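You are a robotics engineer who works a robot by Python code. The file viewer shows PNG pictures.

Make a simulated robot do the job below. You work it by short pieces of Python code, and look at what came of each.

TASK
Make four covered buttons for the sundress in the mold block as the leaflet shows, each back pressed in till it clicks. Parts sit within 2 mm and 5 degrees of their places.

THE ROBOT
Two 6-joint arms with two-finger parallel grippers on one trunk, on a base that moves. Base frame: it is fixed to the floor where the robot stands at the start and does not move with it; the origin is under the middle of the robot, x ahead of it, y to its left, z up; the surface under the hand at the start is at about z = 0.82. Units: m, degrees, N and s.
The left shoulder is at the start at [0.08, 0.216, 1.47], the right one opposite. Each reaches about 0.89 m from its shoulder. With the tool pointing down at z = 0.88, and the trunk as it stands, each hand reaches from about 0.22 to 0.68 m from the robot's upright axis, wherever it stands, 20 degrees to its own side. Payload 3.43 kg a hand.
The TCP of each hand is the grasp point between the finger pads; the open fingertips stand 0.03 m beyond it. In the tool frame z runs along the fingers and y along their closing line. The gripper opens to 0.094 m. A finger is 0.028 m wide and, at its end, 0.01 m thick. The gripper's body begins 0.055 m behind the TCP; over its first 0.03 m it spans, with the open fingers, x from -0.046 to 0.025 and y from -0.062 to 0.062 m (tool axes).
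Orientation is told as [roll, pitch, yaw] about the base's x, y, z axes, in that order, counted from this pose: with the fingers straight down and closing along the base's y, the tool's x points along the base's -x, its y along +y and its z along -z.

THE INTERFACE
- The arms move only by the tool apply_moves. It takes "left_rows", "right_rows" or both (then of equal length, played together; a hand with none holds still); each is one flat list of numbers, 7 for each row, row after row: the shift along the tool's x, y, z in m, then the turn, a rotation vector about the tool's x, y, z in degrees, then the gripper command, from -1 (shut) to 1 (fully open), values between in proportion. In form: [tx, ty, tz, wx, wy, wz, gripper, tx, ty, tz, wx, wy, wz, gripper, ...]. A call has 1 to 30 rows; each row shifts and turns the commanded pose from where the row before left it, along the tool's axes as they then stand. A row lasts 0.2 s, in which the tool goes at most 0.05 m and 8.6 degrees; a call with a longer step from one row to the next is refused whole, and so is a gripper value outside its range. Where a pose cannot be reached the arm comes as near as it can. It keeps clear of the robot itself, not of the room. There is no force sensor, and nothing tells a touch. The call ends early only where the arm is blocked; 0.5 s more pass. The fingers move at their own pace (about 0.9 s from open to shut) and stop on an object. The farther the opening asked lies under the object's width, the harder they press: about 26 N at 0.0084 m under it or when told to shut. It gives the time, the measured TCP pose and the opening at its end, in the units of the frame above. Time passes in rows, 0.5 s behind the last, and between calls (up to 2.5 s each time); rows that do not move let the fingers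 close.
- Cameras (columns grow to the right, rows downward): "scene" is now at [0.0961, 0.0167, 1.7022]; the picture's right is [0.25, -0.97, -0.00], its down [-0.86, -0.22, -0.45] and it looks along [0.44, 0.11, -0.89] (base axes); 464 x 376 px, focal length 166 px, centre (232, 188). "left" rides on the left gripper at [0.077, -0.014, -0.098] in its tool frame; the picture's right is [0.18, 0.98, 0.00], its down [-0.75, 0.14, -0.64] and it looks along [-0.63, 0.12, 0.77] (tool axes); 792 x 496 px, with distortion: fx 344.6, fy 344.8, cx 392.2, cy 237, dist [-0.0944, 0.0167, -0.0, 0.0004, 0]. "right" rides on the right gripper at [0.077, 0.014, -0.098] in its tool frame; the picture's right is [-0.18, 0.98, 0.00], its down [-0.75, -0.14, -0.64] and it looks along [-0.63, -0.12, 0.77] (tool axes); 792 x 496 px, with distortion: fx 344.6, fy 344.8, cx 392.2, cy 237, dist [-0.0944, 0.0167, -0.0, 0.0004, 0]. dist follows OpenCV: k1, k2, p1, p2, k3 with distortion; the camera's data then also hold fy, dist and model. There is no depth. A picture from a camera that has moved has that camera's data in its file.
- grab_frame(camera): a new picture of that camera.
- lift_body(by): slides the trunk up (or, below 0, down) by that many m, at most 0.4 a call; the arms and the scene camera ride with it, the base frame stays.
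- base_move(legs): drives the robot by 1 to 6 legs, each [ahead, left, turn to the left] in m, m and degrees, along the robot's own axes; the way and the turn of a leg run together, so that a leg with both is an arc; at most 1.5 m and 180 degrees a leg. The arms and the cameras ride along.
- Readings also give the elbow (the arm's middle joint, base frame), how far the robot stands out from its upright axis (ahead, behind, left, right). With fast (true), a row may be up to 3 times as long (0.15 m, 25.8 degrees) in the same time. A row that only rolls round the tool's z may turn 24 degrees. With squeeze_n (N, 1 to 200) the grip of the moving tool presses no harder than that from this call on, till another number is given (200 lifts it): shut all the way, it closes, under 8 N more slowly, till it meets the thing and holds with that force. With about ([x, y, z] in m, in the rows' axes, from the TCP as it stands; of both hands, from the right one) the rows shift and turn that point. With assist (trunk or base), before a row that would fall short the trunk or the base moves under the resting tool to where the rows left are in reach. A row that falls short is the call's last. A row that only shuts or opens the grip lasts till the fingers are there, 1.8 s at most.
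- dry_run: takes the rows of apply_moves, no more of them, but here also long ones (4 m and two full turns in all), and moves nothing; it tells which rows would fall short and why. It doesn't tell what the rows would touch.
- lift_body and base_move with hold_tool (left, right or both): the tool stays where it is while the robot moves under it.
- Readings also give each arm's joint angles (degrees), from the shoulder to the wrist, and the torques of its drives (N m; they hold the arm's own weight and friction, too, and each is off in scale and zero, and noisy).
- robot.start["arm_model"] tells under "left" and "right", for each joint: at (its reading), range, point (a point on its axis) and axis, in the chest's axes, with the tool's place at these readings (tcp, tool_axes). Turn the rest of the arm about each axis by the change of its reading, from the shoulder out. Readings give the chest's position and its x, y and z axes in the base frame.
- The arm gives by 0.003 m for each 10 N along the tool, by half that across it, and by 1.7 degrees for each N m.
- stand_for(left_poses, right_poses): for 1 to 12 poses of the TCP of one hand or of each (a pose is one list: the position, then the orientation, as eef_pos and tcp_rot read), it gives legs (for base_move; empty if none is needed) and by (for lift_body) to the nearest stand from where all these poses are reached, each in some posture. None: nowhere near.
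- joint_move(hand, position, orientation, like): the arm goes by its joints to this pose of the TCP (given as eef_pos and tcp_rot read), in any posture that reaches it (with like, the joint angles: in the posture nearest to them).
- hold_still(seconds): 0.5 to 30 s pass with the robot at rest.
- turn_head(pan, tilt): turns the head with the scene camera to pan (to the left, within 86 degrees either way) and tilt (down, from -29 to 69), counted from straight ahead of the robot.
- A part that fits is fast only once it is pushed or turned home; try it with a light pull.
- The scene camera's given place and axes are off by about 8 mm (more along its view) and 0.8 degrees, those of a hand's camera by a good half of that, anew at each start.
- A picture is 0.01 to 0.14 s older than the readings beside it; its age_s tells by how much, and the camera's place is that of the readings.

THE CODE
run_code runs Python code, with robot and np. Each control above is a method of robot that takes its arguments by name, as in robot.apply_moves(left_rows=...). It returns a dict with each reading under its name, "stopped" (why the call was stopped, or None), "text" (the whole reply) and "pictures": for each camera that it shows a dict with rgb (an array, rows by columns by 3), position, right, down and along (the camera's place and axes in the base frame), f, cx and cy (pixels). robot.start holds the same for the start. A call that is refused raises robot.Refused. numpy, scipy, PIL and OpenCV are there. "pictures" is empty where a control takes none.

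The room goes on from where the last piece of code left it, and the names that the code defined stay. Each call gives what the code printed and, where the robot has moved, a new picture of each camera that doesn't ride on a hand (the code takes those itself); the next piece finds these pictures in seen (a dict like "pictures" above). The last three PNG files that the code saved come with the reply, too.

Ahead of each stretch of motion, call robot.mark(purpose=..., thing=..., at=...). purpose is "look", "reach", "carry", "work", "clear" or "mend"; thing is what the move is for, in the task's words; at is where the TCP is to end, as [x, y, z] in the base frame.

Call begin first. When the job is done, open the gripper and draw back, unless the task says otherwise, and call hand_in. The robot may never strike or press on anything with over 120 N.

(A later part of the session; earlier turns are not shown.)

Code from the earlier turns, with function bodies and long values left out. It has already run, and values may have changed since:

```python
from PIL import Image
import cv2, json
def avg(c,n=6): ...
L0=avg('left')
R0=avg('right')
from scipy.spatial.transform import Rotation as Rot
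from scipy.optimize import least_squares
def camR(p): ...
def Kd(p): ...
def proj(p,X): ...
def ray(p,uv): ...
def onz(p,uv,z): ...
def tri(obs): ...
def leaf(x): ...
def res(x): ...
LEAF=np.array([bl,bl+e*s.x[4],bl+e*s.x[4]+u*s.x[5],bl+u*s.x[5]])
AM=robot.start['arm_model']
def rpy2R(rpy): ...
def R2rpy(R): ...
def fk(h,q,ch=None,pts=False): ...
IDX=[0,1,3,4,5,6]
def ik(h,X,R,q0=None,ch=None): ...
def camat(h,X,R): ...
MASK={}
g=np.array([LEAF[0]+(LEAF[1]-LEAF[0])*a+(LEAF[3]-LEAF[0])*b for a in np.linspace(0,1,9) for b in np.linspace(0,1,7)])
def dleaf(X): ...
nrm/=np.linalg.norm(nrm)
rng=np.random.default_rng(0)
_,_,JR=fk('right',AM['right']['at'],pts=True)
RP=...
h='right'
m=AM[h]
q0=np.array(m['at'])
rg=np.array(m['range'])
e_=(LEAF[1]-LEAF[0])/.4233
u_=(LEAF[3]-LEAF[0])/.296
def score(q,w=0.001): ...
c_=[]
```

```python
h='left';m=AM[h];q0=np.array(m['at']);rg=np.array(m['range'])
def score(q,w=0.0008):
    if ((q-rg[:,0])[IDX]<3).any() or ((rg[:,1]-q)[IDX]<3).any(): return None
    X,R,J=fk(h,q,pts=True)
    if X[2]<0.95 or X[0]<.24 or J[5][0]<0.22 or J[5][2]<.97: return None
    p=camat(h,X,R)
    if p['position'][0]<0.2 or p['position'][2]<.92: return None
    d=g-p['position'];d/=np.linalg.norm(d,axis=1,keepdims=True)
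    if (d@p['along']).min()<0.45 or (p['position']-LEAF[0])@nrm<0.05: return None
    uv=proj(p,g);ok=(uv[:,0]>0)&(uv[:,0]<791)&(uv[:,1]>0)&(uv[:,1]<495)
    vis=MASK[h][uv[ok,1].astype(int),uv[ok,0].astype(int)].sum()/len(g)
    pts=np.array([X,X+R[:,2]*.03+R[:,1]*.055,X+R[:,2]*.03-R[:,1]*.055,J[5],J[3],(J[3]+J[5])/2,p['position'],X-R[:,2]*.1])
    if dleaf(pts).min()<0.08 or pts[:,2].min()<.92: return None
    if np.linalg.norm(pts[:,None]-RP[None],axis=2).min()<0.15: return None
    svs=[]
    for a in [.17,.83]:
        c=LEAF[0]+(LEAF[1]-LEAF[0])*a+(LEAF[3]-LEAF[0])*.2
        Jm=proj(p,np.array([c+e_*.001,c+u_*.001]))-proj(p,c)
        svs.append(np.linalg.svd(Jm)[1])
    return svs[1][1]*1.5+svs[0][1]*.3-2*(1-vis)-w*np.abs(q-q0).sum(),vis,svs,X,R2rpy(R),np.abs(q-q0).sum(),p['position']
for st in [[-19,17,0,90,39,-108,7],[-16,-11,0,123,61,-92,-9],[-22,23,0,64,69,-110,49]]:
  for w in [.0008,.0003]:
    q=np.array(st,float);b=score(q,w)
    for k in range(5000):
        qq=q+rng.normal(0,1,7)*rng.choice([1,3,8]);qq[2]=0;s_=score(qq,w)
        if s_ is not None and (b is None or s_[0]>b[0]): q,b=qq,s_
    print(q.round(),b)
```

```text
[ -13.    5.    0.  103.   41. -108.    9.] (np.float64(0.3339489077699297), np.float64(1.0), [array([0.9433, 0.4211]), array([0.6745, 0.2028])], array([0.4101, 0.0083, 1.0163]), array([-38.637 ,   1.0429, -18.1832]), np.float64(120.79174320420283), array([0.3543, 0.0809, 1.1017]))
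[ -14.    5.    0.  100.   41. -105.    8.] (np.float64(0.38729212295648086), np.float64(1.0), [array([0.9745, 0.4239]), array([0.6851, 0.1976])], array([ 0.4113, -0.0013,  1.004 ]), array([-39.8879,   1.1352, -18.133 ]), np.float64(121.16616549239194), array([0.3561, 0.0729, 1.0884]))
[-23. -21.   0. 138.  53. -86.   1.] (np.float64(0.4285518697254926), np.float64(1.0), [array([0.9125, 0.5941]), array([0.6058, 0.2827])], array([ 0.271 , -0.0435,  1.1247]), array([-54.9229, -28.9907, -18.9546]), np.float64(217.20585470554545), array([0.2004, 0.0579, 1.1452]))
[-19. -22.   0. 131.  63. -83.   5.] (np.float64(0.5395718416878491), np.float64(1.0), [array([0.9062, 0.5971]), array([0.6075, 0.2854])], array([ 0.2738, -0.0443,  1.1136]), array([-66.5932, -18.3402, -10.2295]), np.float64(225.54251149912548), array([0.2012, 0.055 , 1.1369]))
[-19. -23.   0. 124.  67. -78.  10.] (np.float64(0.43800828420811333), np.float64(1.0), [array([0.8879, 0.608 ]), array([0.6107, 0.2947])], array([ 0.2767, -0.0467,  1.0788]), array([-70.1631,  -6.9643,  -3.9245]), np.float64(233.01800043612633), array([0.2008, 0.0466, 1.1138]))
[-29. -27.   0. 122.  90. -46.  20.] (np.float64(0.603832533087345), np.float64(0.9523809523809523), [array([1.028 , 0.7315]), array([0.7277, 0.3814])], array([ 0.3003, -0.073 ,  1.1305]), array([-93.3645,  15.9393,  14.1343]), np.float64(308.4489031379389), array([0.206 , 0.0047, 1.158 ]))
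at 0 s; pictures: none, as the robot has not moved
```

```python
gall=g.copy()
g=np.array([LEAF[0]+(LEAF[1]-LEAF[0])*a+(LEAF[3]-LEAF[0])*b for a in np.linspace(0.02,.98,9) for b in np.linspace(0.03,.5,5)])
for st in [[-19,17,0,90,39,-108,7],[-19,-23,0,124,67,-78,10],[-29,-27,0,122,90,-46,20],[-35,5,0,95,40,-95,0]]:
  for w in [.0006]:
    q=np.array(st,float);b=score(q,w)
    for k in range(8000):
        qq=q+rng.normal(0,1,7)*rng.choice([1,3,8]);qq[2]=0;s_=score(qq,w)
        if s_ is not None and (b is None or s_[0]>b[0]): q,b=qq,s_
    print(q.round(),b)
    if b:
        X,R=fk('left',q);p=camat('left',X,R);print(proj(p,LEAF).round())
```

```text
[-18. -19.   0. 135.  23. -97.   5.] (np.float64(0.6666185190355228), np.float64(1.0), [array([0.8931, 0.62  ]), array([0.7049, 0.3887])], array([0.3219, 0.0552, 1.0407]), array([-22.9788, -17.4577, -15.8702]), np.float64(170.57715333152603), array([0.231 , 0.1091, 1.1079]))
[[262.  37.]
 [ 45.  -1.]
 [-33. 182.]
 [156. 298.]]
[-43. -14.   0. 106.  51. -54.  10.] (np.float64(0.6680001108099888), np.float64(1.0), [array([1.1823, 0.9002]), array([0.7542, 0.3604])], array([ 0.2805, -0.1435,  0.983 ]), array([-59.432 , -15.2898,  -7.6157]), np.float64(237.75760656305658), array([ 0.2011, -0.0542,  1.0207]))
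[[543. 155.]
 [323.  -0.]
 [189. 142.]
 [268. 394.]]
[-30. -29.   0. 128.  96. -33.  20.] (np.float64(0.7445821941344204), np.float64(1.0), [array([1.1404, 0.8032]), array([0.8759, 0.4714])], array([ 0.32  , -0.0545,  1.1857]), array([-101.5771,   20.1703,   21.8603]), np.float64(339.1288260037169), array([0.2136, 0.0087, 1.2052]))
[[788. 314.]
 [795.  23.]
 [571. -12.]
 [477. 205.]]
[ -43.   -5.    0.  131.    5. -102.   19.] (np.float64(0.804091968286883), np.float64(0.9777777777777777), [array([1.0294, 0.7796]), array([0.8028, 0.478 ])], array([ 0.3362, -0.0464,  1.0752]), array([-12.8199, -21.0872, -23.1688]), np.float64(170.561164364506), array([0.2413, 0.0049, 1.1389]))
[[306.  -4.]
 [ 26.  11.]
 [-15. 230.]
 [246. 311.]]
at 0 s; pictures: none, as the robot has not moved
```

```python
from scipy.spatial.transform import Slerp
CMD={'left':[np.array([.5681,.2912,1.0491]),rpy2R([0,0,0]),1.0]}
def mkrows(poses,h='left'):
    X,R,_=CMD[h];rows=[]
    for X2,R2,gr in poses:
        rows+=list(R.T@(X2-X))+list(Rot.from_matrix(R.T@R2).as_rotvec(degrees=True))+[float(gr)]
        X,R=X2,R2
    return [float(a) for a in rows]
def seg(A,B,n=None,v=0.04,w=7.5,ease=True):
    (X,R,g0),(X2,R2,g1)=A,B;X2=np.array(X2,float)
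    rv=Rot.from_matrix(R.T@R2).as_rotvec();k=1.25 if ease else 1
    if n is None: n=max(1,int(np.ceil(k*max(np.linalg.norm(X2-X)/v,np.degrees(np.linalg.norm(rv))/w))))
    t=np.arange(1,n+1)/n
    if ease: t=0.5*t+0.5*(3*t*t-2*t**3)
    return [(X+(X2-X)*a,R@Rot.from_rotvec(rv*a).as_matrix(),g1) for a in t]
LOG=[]
def show(r):
    print(r['stopped'],'t',r['time_s'],'pos',r['left_eef_pos'],'rot',r['left_tcp_rot'],'w',r['left_gripper_width'],'| cmd',CMD['left'][0],R2rpy(CMD['left'][1]).round(1))
    print(' q',r['left_joint angles'],'tau',r['left_joint torques'],'chest',r['chest position'],'right',r['right_eef_pos'])
def run(poses,**kw):
    r=robot.apply_moves(left_rows=mkrows(poses),**kw)
    CMD['left']=[np.array(poses[-1][0]),poses[-1][1],poses[-1][2]];LOG.append(r);show(r);return r
XL=np.array([.33,-.04,1.07]);RL=rpy2R([-20,-19,-24])
print(ik('left',XL,RL));p=camat('left',XL,RL);print(proj(p,LEAF).round(),p['position'])
path=seg(CMD['left'],(XL,RL,1.0))
for X,R,_ in path: print(X,ik('left',X,R))
print(robot.dry_run(left_rows=mkrows(path))['text'])
```

```text
(array([ -36.9054,   -7.1258,    0.    ,  131.1918,   15.6706, -100.8121,   15.6692]), np.float64(2.7755575615628914e-16), np.float64(14.187852581912324))
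[[341.  25.]
 [100.  31.]
 [ 41. 222.]
 [258. 318.]] [0.2436 0.0225 1.1357]
[0.5569 0.2757 1.0501] (array([   7.7664,   23.0672,    0.    ,   92.7023,    1.3185, -115.2742,   -8.4572]), np.float64(1.1102230246251565e-16), np.float64(-0.27422504211953935))
[0.5422 0.2552 1.0514] (array([   6.1858,   20.2259,    0.    ,   97.3379,    3.065 , -116.3354,   -7.718 ]), np.float64(3.3306690738754696e-16), np.float64(-1.3353780718429107))
[0.5245 0.2306 1.0529] (array([   4.1187,   16.9852,    0.    ,  102.4262,    5.1482, -117.2053,   -6.5919]), np.float64(1.1102230246251565e-16), np.float64(-2.2052958005239702))
[0.5046 0.2029 1.0547] (array([   1.5309,   13.5127,    0.    ,  107.622 ,    7.4409, -117.6727,   -5.0438]), np.float64(2.220446049250313e-16), np.float64(-2.672692466548483))
[0.483  0.1729 1.0566] (array([  -1.6119,    9.9581,    0.    ,  112.641 ,    9.7802, -117.5702,   -3.0894]), np.float64(2.220446049250313e-16), np.float64(-2.57018094621408))
[0.4605 0.1415 1.0585] (array([  -5.3296,    6.4628,    0.    ,  117.2547,   11.9786, -116.7926,   -0.7915]), np.float64(3.3306690738754696e-16), np.float64(-1.7925850549355147))
[0.4376 0.1097 1.0606] (array([  -9.6053,    3.1667,    0.    ,  121.2884,   13.852 , -115.3161,    1.7544]), np.float64(2.220446049250313e-16), np.float64(-0.3160583168629785))
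[0.4151 0.0783 1.0625] (array([ -14.3591,    0.2064,    0.    ,  124.6236,   15.2568, -113.212 ,    4.4374]), np.float64(2.220446049250313e-16), np.float64(1.7879834542568886))
[0.3935 0.0483 1.0644] (array([ -19.425 ,   -2.2986,    0.    ,  127.2054,   16.1229, -110.6469,    7.1418]), np.float64(2.7832239589233926e-16), np.float64(4.353073444766494))
[0.3736 0.0206 1.0662] (array([ -24.5453,   -4.2686,    0.    ,  129.0477,   16.4697, -107.8609,    9.7461]), np.float64(2.9103250024308503e-16), np.float64(7.139146042892293))
[ 0.3559 -0.004   1.0677] (array([ -29.3938,   -5.6865,    0.    ,  130.2316,   16.3999, -105.1266,   12.1211]), np.float64(2.220446049250313e-16), np.float64(9.87337040791256))
[ 0.3412 -0.0245  1.069 ] (array([ -33.6217,   -6.6042,    0.    ,  130.8917,   16.0735, -102.7045,   14.1355]), np.float64(5.879133499585803e-16), np.float64(12.295523015723049))
[ 0.33 -0.04  1.07] (array([ -36.9054,   -7.1258,    0.    ,  131.1918,   15.6706, -100.8121,   15.6692]), np.float64(3.885780586188048e-16), np.float64(14.187852581912338))
left hand would fall short: row 2, 3 (row 2: joint 5 at its end (1 is at the shoulder); short by 0.017 m and 2.0 degrees; another posture of the arm reaches the last pose; with assist the robot looks for a place from which the rows are in reach)
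at 0 s; pictures: scene
```

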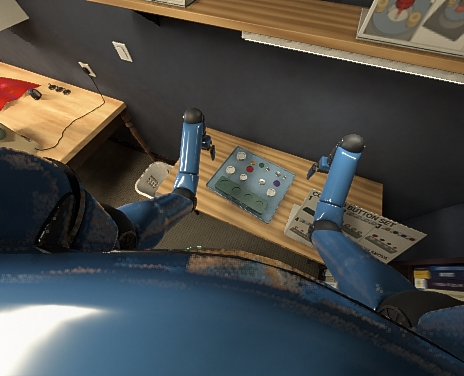

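```python
qg=ik('left',XL,RL)[0];q0=np.array(AM['left']['at'])
n=14;t=np.arange(1,n+1)/n;t=0.5*t+0.5*(3*t*t-2*t**3)
path=[(*fk('left',q0+(qg-q0)*a),1.0) for a in t]
print(np.array([p[0] for p in path]))
d=robot.dry_run(left_rows=mkrows(path))['text'];print(d)
if 'short' not in d or 'no row' in d:
    robot.mark(purpose='look',thing='leaflet',at=list(XL))
    r=run(path)
    L1=avg('left',8)
    Image.fromarray(L1['rgb']).resize((1584,992),Image.LANCZOS).save('a.png')
    def rect(p,O,ex,ey,W,H):
        a,b=np.meshgrid((np.arange(W)+.5)/W,(np.arange(H)+.5)/H)
        X=O+a.reshape(-1,1)*ex+b.reshape(-1,1)*ey
        uv=proj(p,X).reshape(H,W,2).astype(np.float32)
        return cv2.remap(p['rgb'],uv[...,0]-.5,uv[...,1]-.5,cv2.INTER_CUBIC)
    ex=LEAF[2]-LEAF[3];ey=LEAF[0]-LEAF[3]
    Image.fromarray(rect(L1,LEAF[3]-.08*ex-.08*ey,ex*1.16,ey*1.16,1500,1050)).save('b.png')
```

```text
[[ 0.566   0.2715  1.0469]
 [ 0.5619  0.2464  1.0444]
 [ 0.5549  0.2169  1.042 ]
 [ 0.5446  0.1845  1.0402]
 [ 0.5305  0.1508  1.0391]
 [ 0.5126  0.1172  1.0392]
 [ 0.4913  0.0851  1.0404]
 [ 0.4673  0.0557  1.0428]
 [ 0.4415  0.0297  1.0464]
 [ 0.4151  0.0078  1.0508]
 [ 0.3895 -0.0099  1.0559]
 [ 0.366  -0.0235  1.061 ]
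 [ 0.3458 -0.0334  1.0659]
 [ 0.33   -0.04    1.07  ]]
every row is in reach
None t 3.3 pos [0.3295, -0.038, 1.0708] rot [-19.6, -19.0, -24.0] w 0.0939 | cmd [ 0.33 -0.04  1.07] [-20. -19. -24.]
 q [-37.0, -7.0, 0.0, 131.3, 15.3, -101.0, 15.7] tau [-0.91, 6.26, -0.7, 6.54, 0.4, 0.07, -0.14] chest [0.0009, -0.0006, 1.4689] right [0.576, -0.2769, 1.0494]
at 3 s; pictures: scene, a.png, b.png
```

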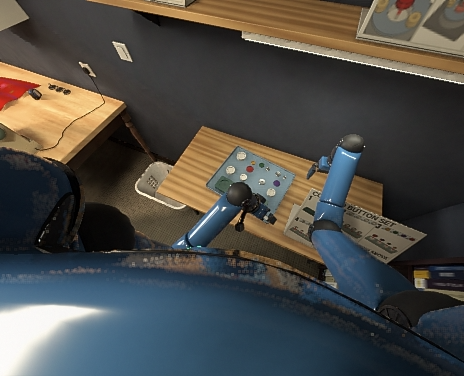

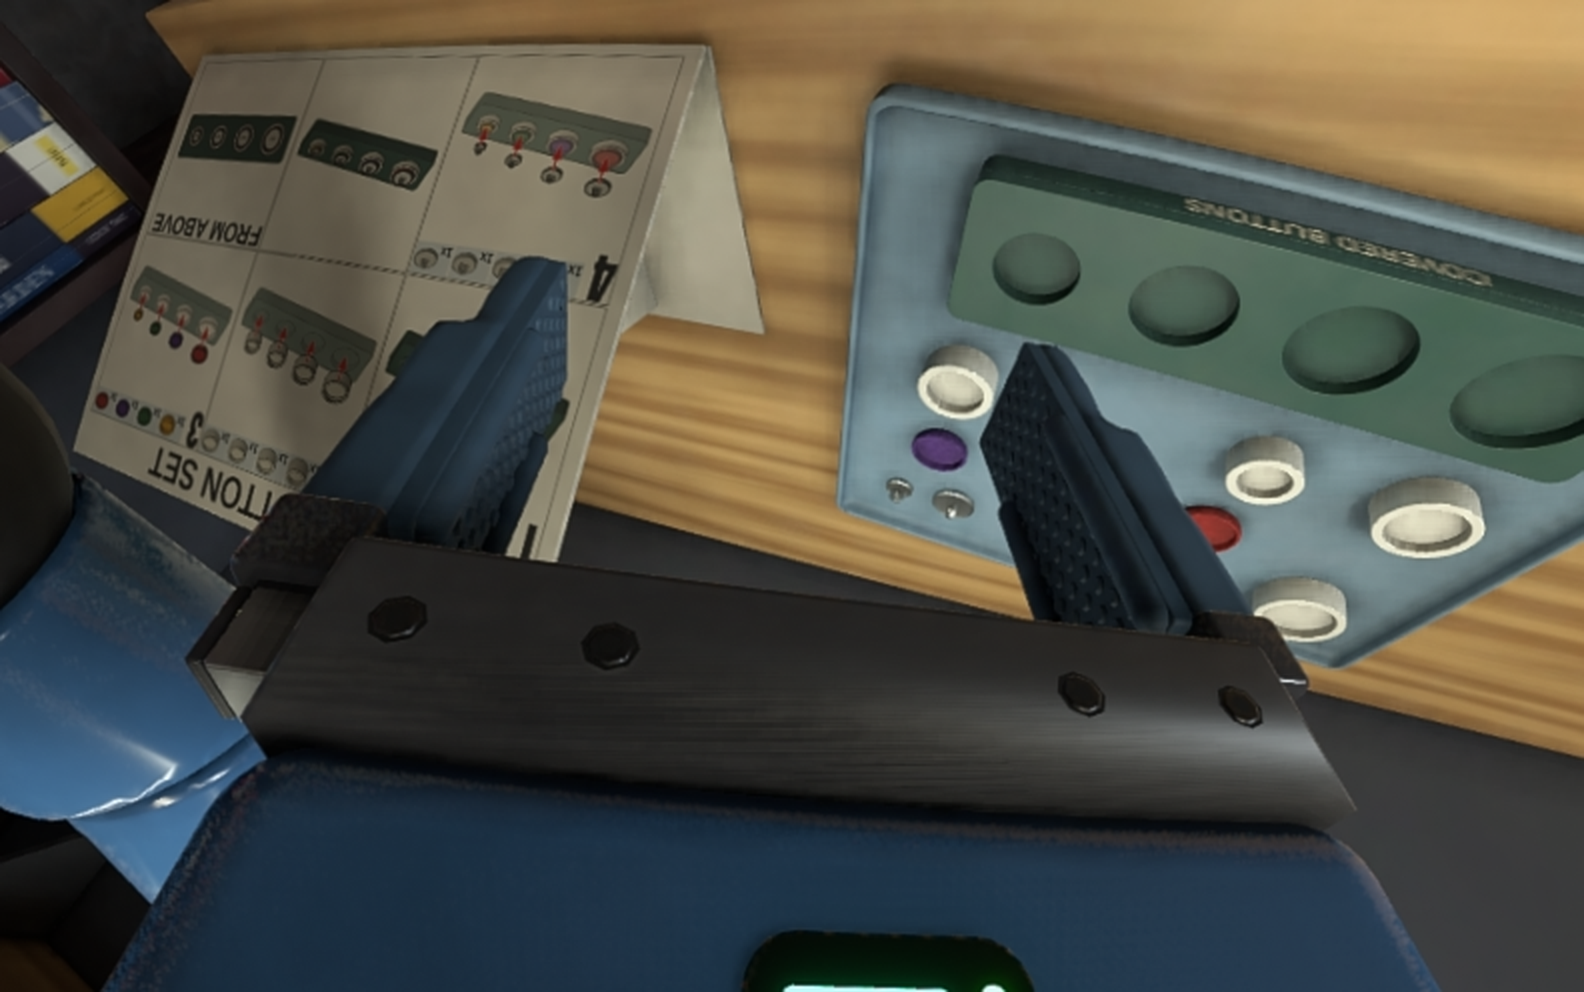

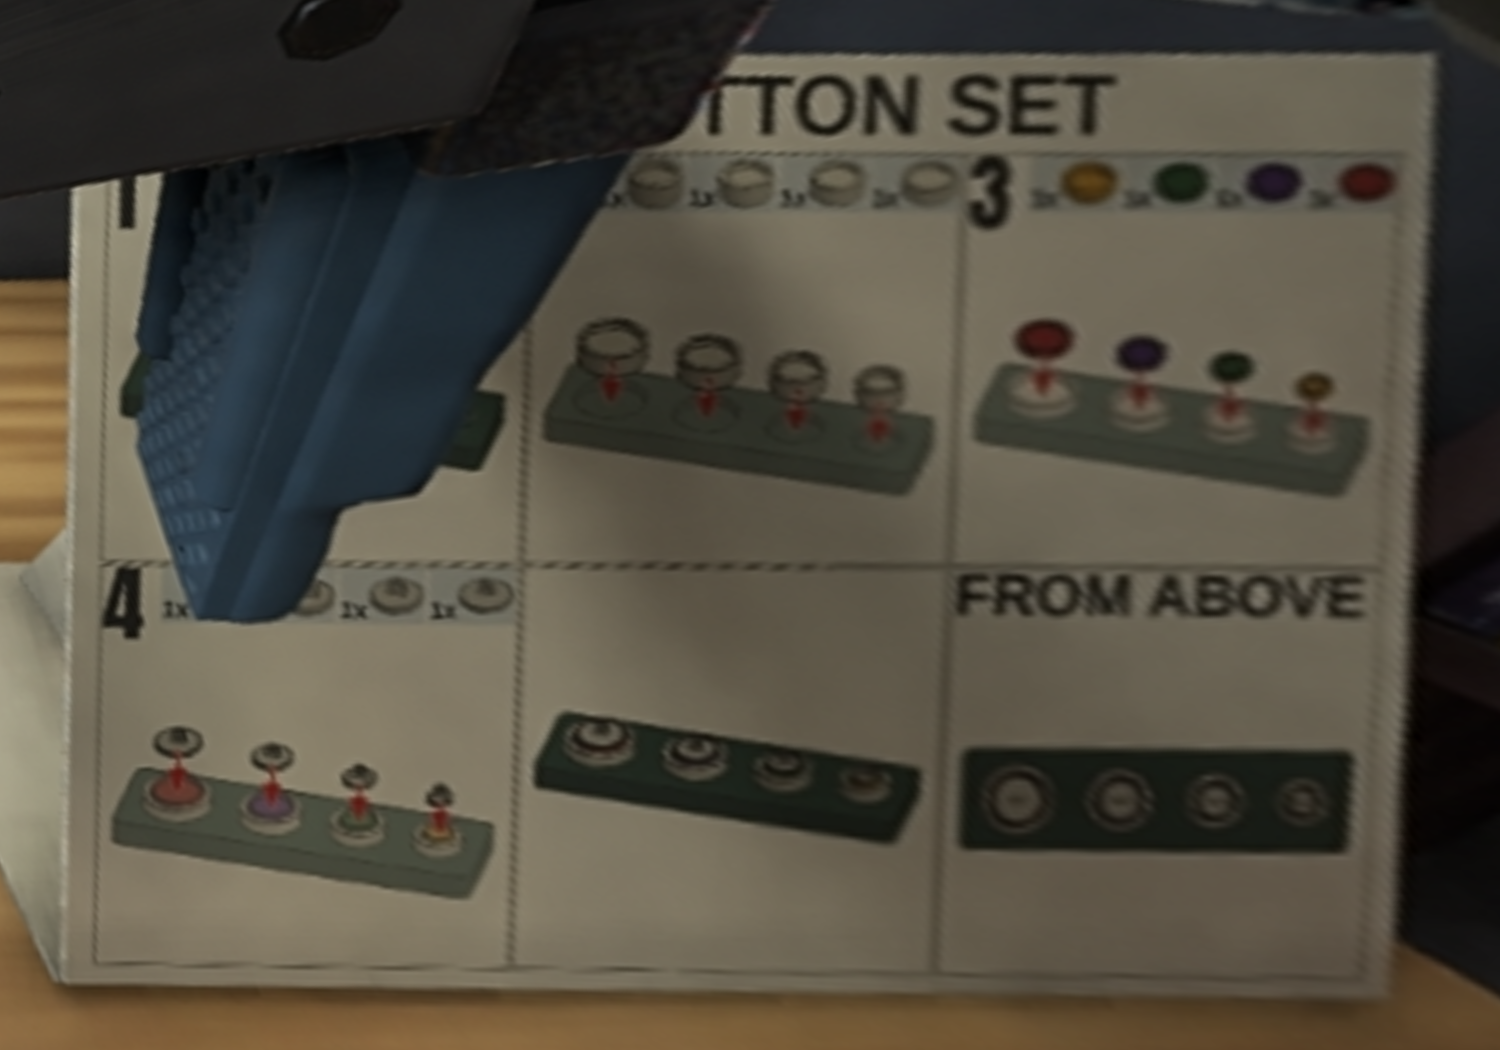

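```python
def avgf(c,n):
    ps=[robot.grab_frame(camera=c)['pictures'][c] for _ in range(n)]
    p=dict(ps[-1]); p['rgb']=np.mean([q['rgb'].astype(np.float32) for q in ps],0).astype(np.float32); return p
L1f=avgf('left',16)
O=LEAF[3]-.08*ex-.08*ey;EX=ex*1.16;EY=ey*1.16
def sub(x0,y0,x1,y1,s):
    a=rect(L1f,O+EX*x0/1500+EY*y0/1050,EX*(x1-x0)/1500,EY*(y1-y0)/1050,int((x1-x0)*s),int((y1-y0)*s))
    a=(a-a.min())/(np.percentile(a,99.9)-a.min());return (np.clip(a,0,1)*255).astype(np.uint8)
A=np.vstack([sub(950,730,1370,870,3.5),sub(520,690,940,850,3.5)])
Image.fromarray(A).save('a.png')
Image.fromarray(np.vstack([sub(100,570,520,630,3.5),sub(100,700,520,900,3.5)])).save('b.png')
```

```text
at 3 s; pictures: a.png, b.png
```

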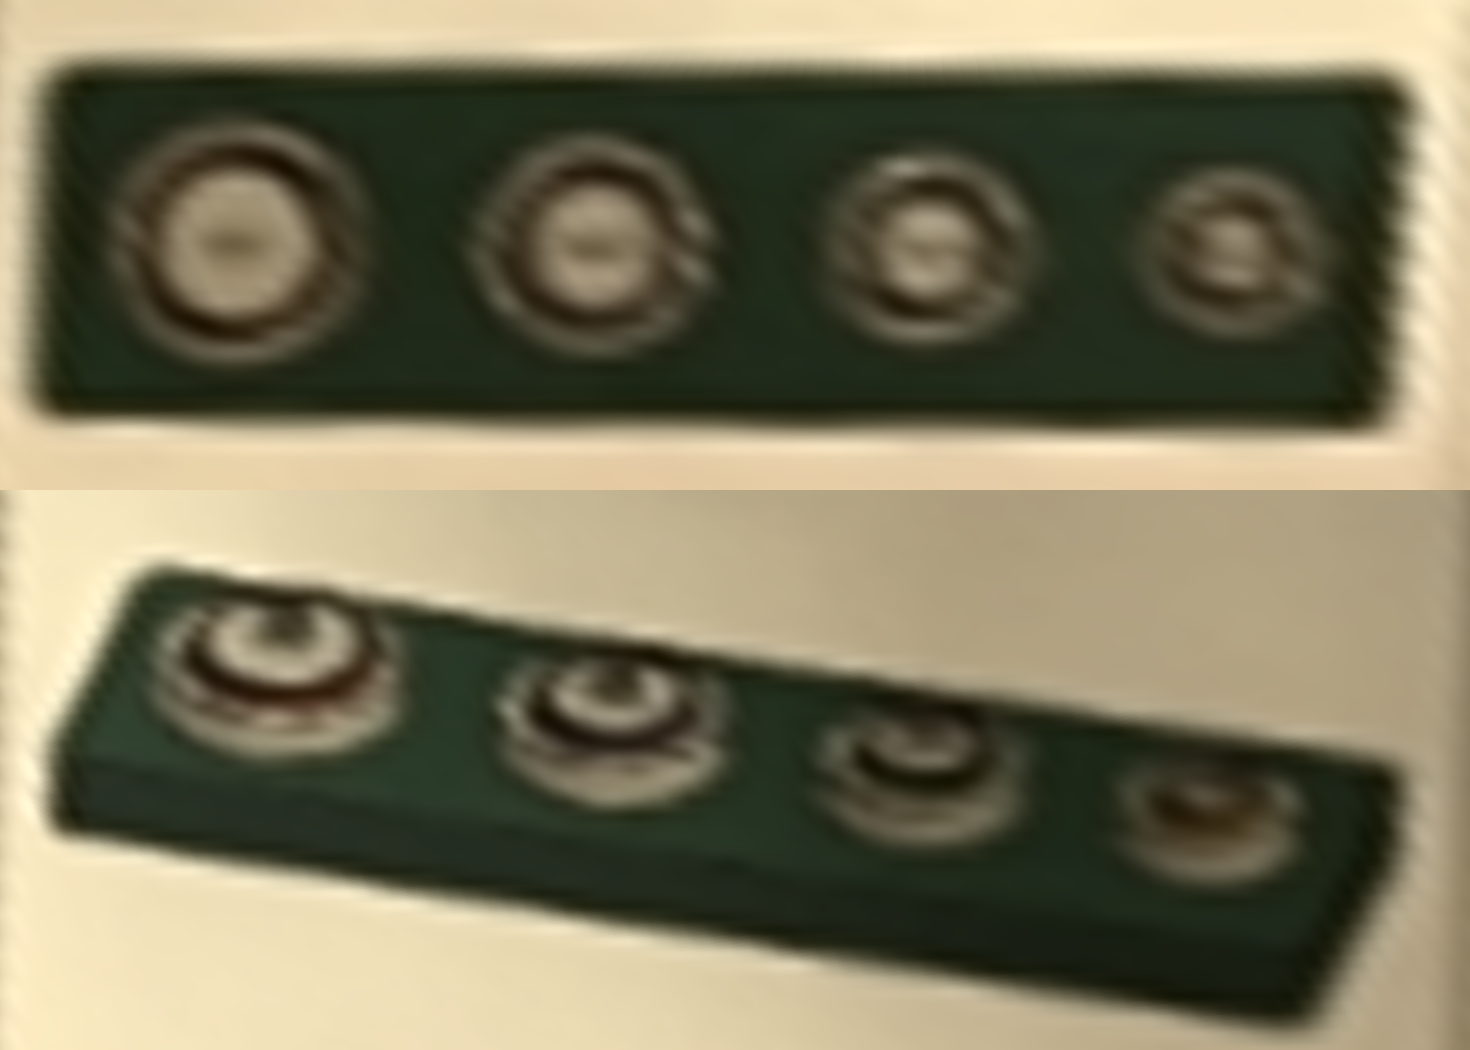

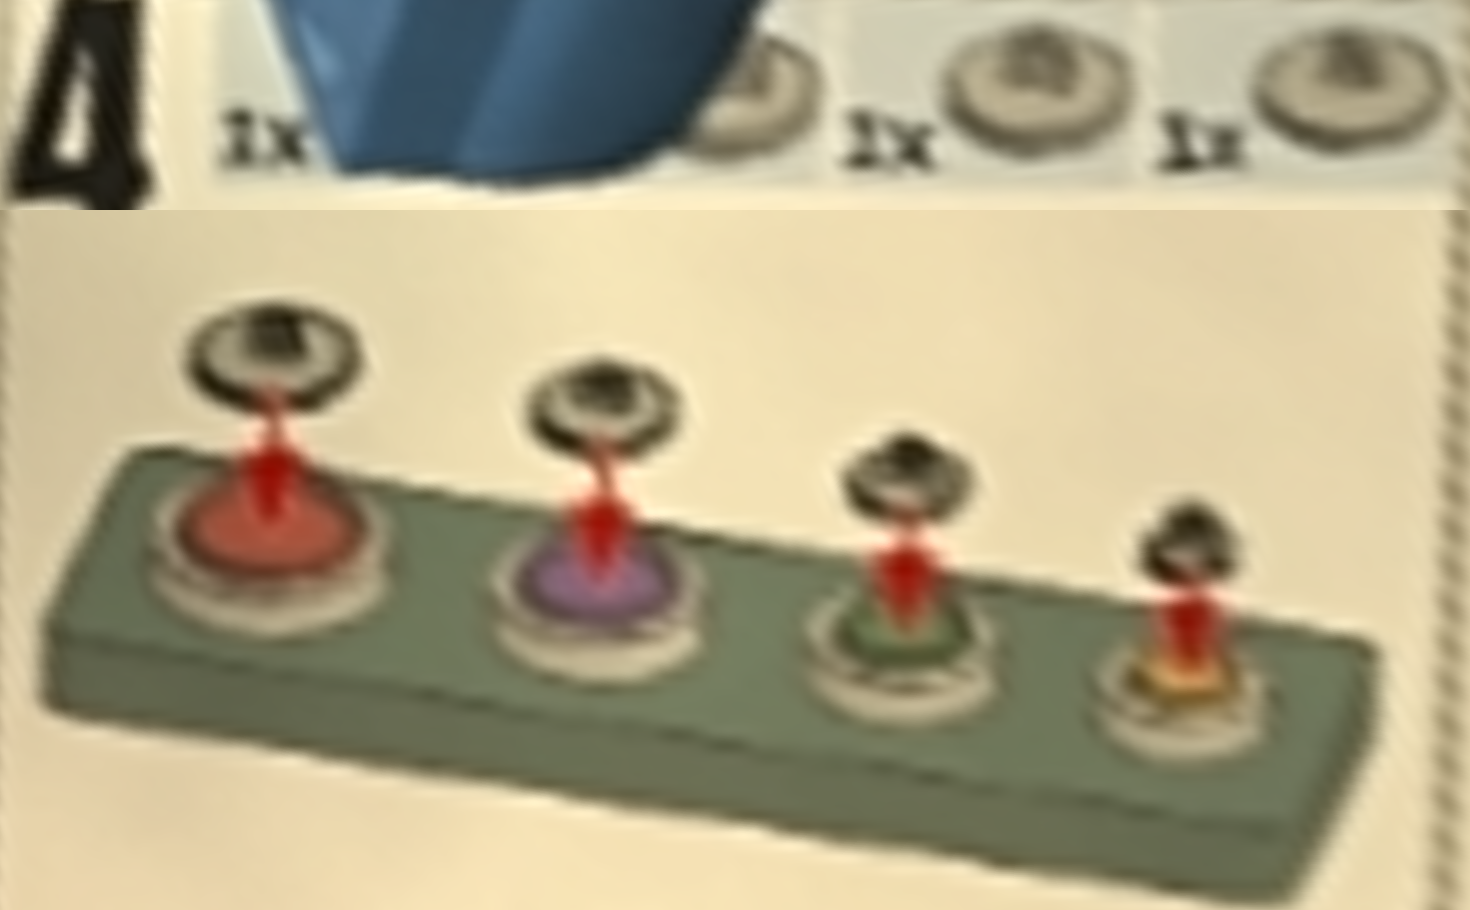

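```python
for p,(X,R),r_ in [(L0,(np.array([.5681,.2912,1.0491]),rpy2R([0,0,0])),robot.start),(L1,CMD['left'][:2],r)]:
    print('cmd ',R.T@(p['position']-X),Rot.from_matrix(R.T@camR(p)).as_rotvec(degrees=True))
    X=np.array(r_['left_eef_pos']);R=rpy2R(r_['left_tcp_rot'])
    print('read',R.T@(p['position']-X),Rot.from_matrix(R.T@camR(p)).as_rotvec(degrees=True))
    X,R=fk('left',r_['left_joint angles'],np.array(r_['chest position']))
    print('fk  ',R.T@(p['position']-X),Rot.from_matrix(R.T@camR(p)).as_rotvec(degrees=True))
for k in range(3):
    p=robot.grab_frame(camera='left')['pictures']['left'];print(p['position'],p['along'])
print(r['text'])
def crop(p,u,v,w,s,gam=1):
    a=p['rgb'].astype(np.float32)
    M=np.array([[1/s,0,u-w+.5/s-.5],[0,1/s,v-w+.5/s-.5]])
    o=cv2.warpAffine(a,M,(int(2*w*s),int(2*w*s)),flags=cv2.INTER_CUBIC|cv2.WARP_INVERSE_MAP)
    return (255*(np.clip(o,0,255)/255)**gam).astype(np.uint8)
ims=[crop(L0,150,72,40,5),crop(L0,249,115,40,5),crop(L0,144,140,40,5),crop(L0,32,55,40,5),crop(R0,675,58,40,5),crop(R0,578,85,40,5),crop(R0,630,162,40,5),crop(R0,570,150,40,5),crop(L1,478,190,40,5),crop(L1,632,235,40,5),crop(L1,713,258,40,5),crop(L1,465,245,40,5)]
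Image.fromarray(np.vstack([np.hstack(ims[i:i+4]) for i in (0,4,8)])).save('a.png')
```

```text
cmd  [ 0.0776 -0.0121 -0.0977] [-33.287 -27.684  75.881]
read [ 0.0773 -0.0122 -0.0978] [-33.3045 -27.6494  75.786 ]
fk   [ 0.0776 -0.0122 -0.098 ] [-33.2705 -27.6736  75.8833]
cmd  [ 0.0756 -0.0141 -0.0993] [-33.4562 -27.4362  76.1056]
read [ 0.0747 -0.0146 -0.0978] [-33.1254 -27.6919  75.9826]
fk   [ 0.076  -0.0138 -0.0987] [-33.1246 -27.538   75.9902]
[0.2439 0.021  1.1382] [ 0.7112 -0.4791 -0.5144]
[0.2439 0.021  1.1382] [ 0.7112 -0.4791 -0.5144]
[0.2439 0.021  1.1382] [ 0.7112 -0.4791 -0.5144]
time_s: 3.3
left_eef_pos: [0.3295, -0.038, 1.0708]
left_tcp_rot: [-19.6, -19.0, -24.0]
left_gripper_width: 0.0939
left_joint angles: [-37.0, -7.0, 0.0, 131.3, 15.3, -101.0, 15.7]
left_joint torques: [-0.91, 6.26, -0.7, 6.54, 0.4, 0.07, -0.14]
left_elbow: [0.0744, 0.22, 1.1042]
right_eef_pos: [0.576, -0.2769, 1.0494]
right_tcp_rot: [0.1, 0.0, 0.0]
right_gripper_width: 0.0938
right_joint angles: [7.1, 26.2, 0.0, 87.5, 0.0, -113.7, -7.1]
right_joint torques: [-0.06, 16.53, 0.43, 7.54, -0.1, 0.09, -0.17]
right_elbow: [0.2709, -0.24, 1.1582]
left joints allow a turn about the tool's z of: [180.0, -150.0]
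trunk travel left (down, up): [-0.801, 0.039]
robot x, y, heading: [-0.0011, 0.0033, -0.0]
stands out: [0.621, 0.333, 0.313, 0.339]
chest position: [0.0009, -0.0006, 1.4689]
chest axes: [[1.0, 0.0, -0.0001], [0.0, 1.0, 0.0], [0.0001, 0.0, 1.0]]
head pan, tilt: [14.3, 63.1]
at 3 s; pictures: a.png
```

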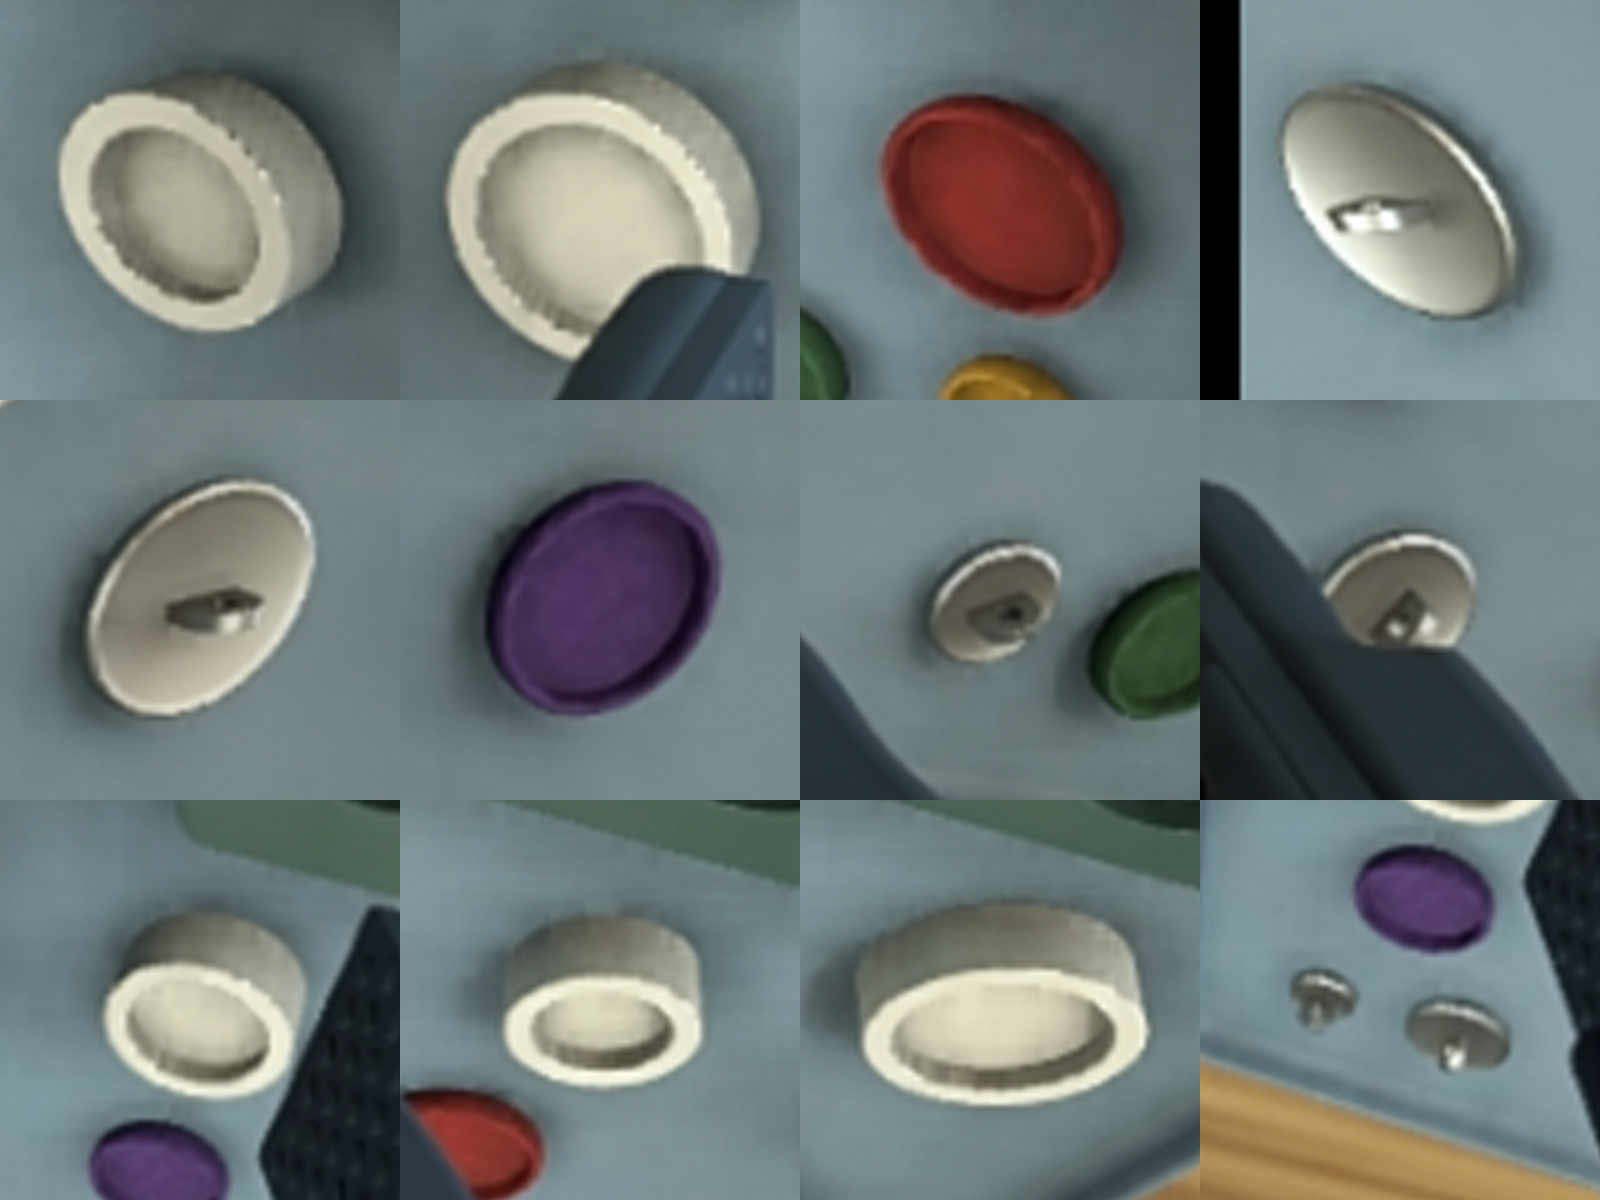

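```python
from scipy.ndimage import map_coordinates, gaussian_filter1d
def circ(c,th): return np.c_[c[0]+c[3]*np.cos(th),c[1]+c[3]*np.sin(th),np.full(len(th),c[2])]
def edges(p,c,th=None,w=3,mask=None,pol=0,thr=6):
    # returns th, pixel edge points; pol +1: brighter outward, -1 darker outward
    th=np.linspace(0,2*np.pi,90,endpoint=False) if th is None else th
    uv=proj(p,circ(c,th));tn=proj(p,circ(c,th+.01))-uv;tn/=np.linalg.norm(tn,axis=1,keepdims=True)
    n=np.c_[tn[:,1],-tn[:,0]];n*=np.sign(((uv-proj(p,np.array(c[:3])))*n).sum(1))[:,None]
    s=np.arange(-w-1,w+1.01,.2);im=p['rgb'].astype(np.float32)
    pr=0
    for dt in (-1,0,1):
        Q=uv[:,None]+n[:,None]*s[None,:,None]+tn[:,None]*dt
        pr=pr+np.stack([map_coordinates(im[...,k],[Q[...,1]-.5,Q[...,0]-.5],order=1,mode='nearest') for k in range(3)],-1)/3
    gr=gaussian_filter1d(pr,2.5,axis=1,order=1)*5
    mag=np.linalg.norm(gr,axis=2)/np.sqrt(3)
    if pol: mag=mag*(np.sign(gr.sum(2))==pol)
    k=mag[:,5:-5].argmax(1)+5;i=np.arange(len(th))
    a,b,d=mag[i,k-1],mag[i,k],mag[i,k+1];ok=(b>=a)&(b>=d)&(b>thr)
    off=s[k]+.2*.5*(a-d)/np.minimum(a-2*b+d,-1e-9)
    E=uv+n*off[:,None]
    H,W=im.shape[:2];ok&=(uv[:,0]>3)&(uv[:,0]<W-3)&(uv[:,1]>3)&(uv[:,1]<H-3)
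    mask=p.get('mask') if mask is None else mask
    if mask is not None: ok&=mask[np.clip(uv[:,1],0,H-1).astype(int),np.clip(uv[:,0],0,W-1).astype(int)]>0
    return E[ok]
def cres(p,c,E):
    X=onz(p,E,c[2]);th=np.arctan2(X[:,1]-c[1],X[:,0]-c[0])
    uv=proj(p,circ(c,th));tn=proj(p,circ(c,th+.01))-uv;tn/=np.linalg.norm(tn,axis=1,keepdims=True)
    return ((E-uv)*np.c_[tn[:,1],-tn[:,0]]).sum(1)
def fitc(ps,c,free=(0,1,2,3),ws=(4,2.5,1.5),pol=0,th=None,ret=False,thr=6):
    c=np.array(c,float);free=list(free)
    for w in ws:
        Es=[edges(p,c,th,w,pol=pol,thr=thr) for p in ps]
        def f(x):
            cc=c.copy();cc[free]=x/1000;return np.concatenate([cres(p,cc,E) for p,E in zip(ps,Es) if len(E)>0])
        s=least_squares(f,c[free]*1000,loss='cauchy',f_scale=.4);c[free]=s.x/1000
    info=([len(E) for E in Es],round(float(np.median(np.abs(s.fun))),2))
    return (c,info,Es) if ret else (c,info)
def over(p,cs,u=None,v=None,w=None,s=None,size=400,gam=1,pts=None):
    if u is None:
        uv=proj(p,circ(cs[0],np.linspace(0,6.28,40)));u,v=(uv.max(0)+uv.min(0))/2
        if w is None: w=(uv.max(0)-uv.min(0)).max()*.75
    s=size/2/w;o=crop(p,u,v,w,s,gam);o=cv2.resize(o,(size,size)) if o.shape[0]!=size else o
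    for i,c in enumerate(cs):
        q=(proj(p,circ(c,np.linspace(0,2*np.pi,48,endpoint=False)))-[u-w,v-w])*s
        for a in q: cv2.circle(o,(int(a[0]*16-8),int(a[1]*16-8)),16,[(255,0,255),(0,255,255),(255,255,0),(0,255,0),(255,80,0)][i%5],-1,cv2.LINE_AA,4)
    if pts is not None:
        for a in (proj(p,pts)-[u-w,v-w])*s: cv2.circle(o,(int(a[0]*16-8),int(a[1]*16-8)),24,(255,0,0),-1,cv2.LINE_AA,4)
    return o
def sheet(ims,name='a.png',n=4):
    ims=list(ims)
    while len(ims)%n: ims.append(np.zeros_like(ims[0]))
    Image.fromarray(np.vstack([np.hstack(ims[i:i+n]) for i in range(0,len(ims),n)])).save(name)
L0['mask']=MASK['left'];L1['mask']=MASK['left'];R0['mask']=MASK['right']
X4=tri([(L0,(145,74.4)),(L1,(632.4,241.2))]);X1=tri([(L0,(247,120.6)),(L1,(713.8,265.2))]);print(X4,X1)
ims=[]
for nm,X,ps,ro,ri in [('m4',X4[0],[L0,L1],.022,.015),('m1',X1[0],[L0,L1],.029,.023)]:
    a=fitc(ps,[*X,ro],pol=-1);b=fitc(ps,[*a[0][:3],ri],pol=1);print(nm,a,b)
    ims+=[over(p,[a[0],b[0]]) for p in ps]
zt=a[0][2]
for nm,p,uv,ro,ri in [('m3',L1,(478,196),.024,.018),('m2',R0,(776,187),.026,.02)]:
    a=fitc([p],[*onz(p,uv,zt)[0],ro],free=(0,1,3),pol=-1);b=fitc([p],[*a[0][:3],ri],free=(0,1,3),pol=1);print(nm,a,b);ims.append(over(p,[a[0],b[0]]))
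a=fitc([L0,L1],[.517,.183,.848,.03],ws=(8,5,3,2),pol=1,thr=3);print('p1',a);ims+=[over(p,[a[0]]) for p in (L0,L1)]
zb=a[0][2]
for nm,uv,ro in [('p2',(675,175),.027),('p3',(592,152),.025),('p4',(518,134),.022)]:
    a=fitc([L1],[*onz(L1,uv,zb)[0],ro],free=(0,1,3),pol=1,thr=3);print(nm,a);ims.append(over(L1,[a[0]]))
sheet(ims)
```

```text
(array([0.6002, 0.0813, 0.8456]), [array([-1.3,  1.1]), array([ 0.9, -0.9])]) (array([0.6296, 0.1687, 0.8448]), [array([-1.3,  1.1]), array([ 1.3, -0.9])])
m4 (array([0.603 , 0.0806, 0.8454, 0.02  ]), ([25, 90], 0.11)) (array([0.6023, 0.0806, 0.8456, 0.0144]), ([33, 90], 0.11))
m1 (array([0.6418, 0.1712, 0.8382, 0.0266]), ([25, 90], 0.14)) (array([0.6394, 0.1703, 0.8399, 0.0208]), ([7, 86], 0.08))
m3 (array([ 0.5518, -0.0968,  0.8382,  0.0236]), ([67], 0.07)) (array([ 0.5516, -0.0968,  0.8382,  0.0181]), ([75], 0.08))
m2 (array([0.7575, 0.1476, 0.8382, 0.0302]), ([48], 0.07)) (array([0.7576, 0.147 , 0.8382, 0.0242]), ([43], 0.1))
p1 (array([0.5259, 0.176 , 0.8487, 0.0296]), ([11, 59], 0.08))
p2 (array([0.4998, 0.0985, 0.8487, 0.0267]), ([90], 0.05))
p3 (array([0.4755, 0.0266, 0.8487, 0.0238]), ([90], 0.05))
p4 (array([ 0.4531, -0.0396,  0.8487,  0.0208]), ([90], 0.08))
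at 3 s; pictures: a.png
```

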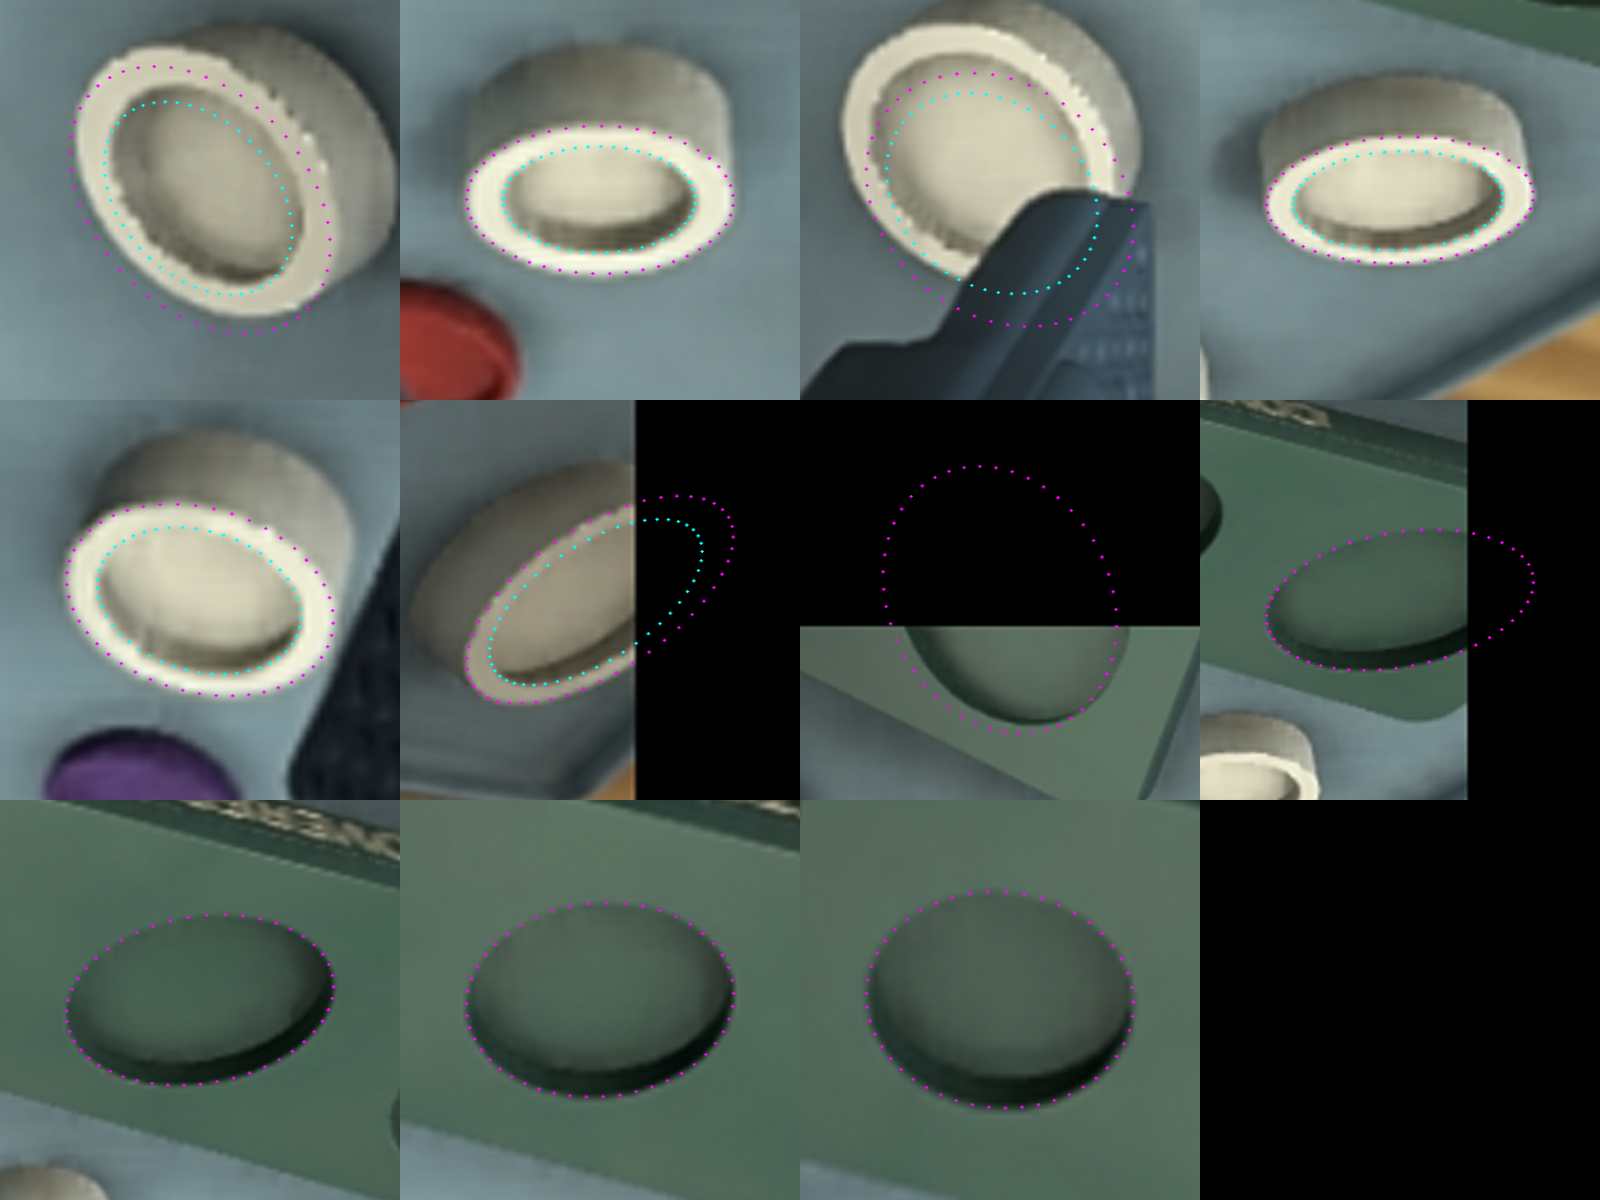

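```python
def G(w): return float(np.clip(2*w/0.094-1,-1,1))
PICS=[]
def snap(name,n=6,r=None):
    p=avgf('left',n);r=LOG[-1] if r is None else r
    p.update(name=name,cmd=(CMD['left'][0].copy(),CMD['left'][1].copy()),read=r,epoch=EPOCH,w=r['left_gripper_width']);PICS.append(p);return p
def save(p,name='a.png',s=2): Image.fromarray(np.clip(p['rgb'],0,255).astype(np.uint8)).resize((int(792*s),int(496*s)),Image.LANCZOS).save(name)
EPOCH=0
L0.update(name='L0',cmd=(np.array([.5681,.2912,1.0491]),rpy2R([0,0,0])),read=robot.start,epoch=0,w=.0939)
L1.update(name='L1',cmd=(CMD['left'][0].copy(),CMD['left'][1].copy()),read=r,epoch=0,w=.0939);PICS+=[L0,L1]
XT=np.array([.376,.297,.99]);RT=rpy2R([0,0,-3])
qa=ik('left',XL,RL)[0];qb=ik('left',XT,RT);print(qb);qb=qb[0]
n=13;t=np.arange(1,n+1)/n;t=0.5*t+0.5*(3*t*t-2*t**3)
path=[(*fk('left',qa+(qb-qa)*a),G(.068)) for a in t]
print(np.array([p[0] for p in path]))
d=robot.dry_run(left_rows=mkrows(path))['text'];print(d)
if 'short' not in d:
    robot.mark(purpose='reach',thing='mold (second largest)',at=[.55,.12,.99])
    r=run(path);L2=snap('L2');save(L2)
```

```text
(array([  15.5209,   -5.8968,    0.    ,  118.9183,    0.0012, -113.039 ,  -18.5204]), np.float64(2.7534494380762927e-17), np.float64(1.9610099015448412))
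[[ 0.341  -0.0261  1.0654]
 [ 0.3542 -0.007   1.0594]
 [ 0.3682  0.0169  1.0524]
 [ 0.3813  0.045   1.0448]
 [ 0.3924  0.0764  1.0368]
 [ 0.4003  0.1099  1.0288]
 [ 0.4046  0.1442  1.0211]
 [ 0.4051  0.1779  1.0139]
 [ 0.4023  0.2096  1.0073]
 [ 0.3968  0.2382  1.0015]
 [ 0.3898  0.2628  0.9967]
 [ 0.3824  0.2825  0.9928]
 [ 0.376   0.297   0.99  ]]
every row is in reach
None t 6.4 pos [0.375, 0.2977, 0.9903] rot [0.0, -0.2, -3.0] w 0.0681 | cmd [0.376 0.297 0.99 ] [-0.  0. -3.]
 q [15.6, -6.2, 0.0, 119.3, 0.0, -112.9, -18.6] tau [-1.84, 6.61, -0.99, 7.19, -0.06, -0.39, -0.06] chest [0.0008, -0.0006, 1.4689] right [0.5759, -0.2768, 1.0494]
at 6 s; pictures: scene, a.png
```

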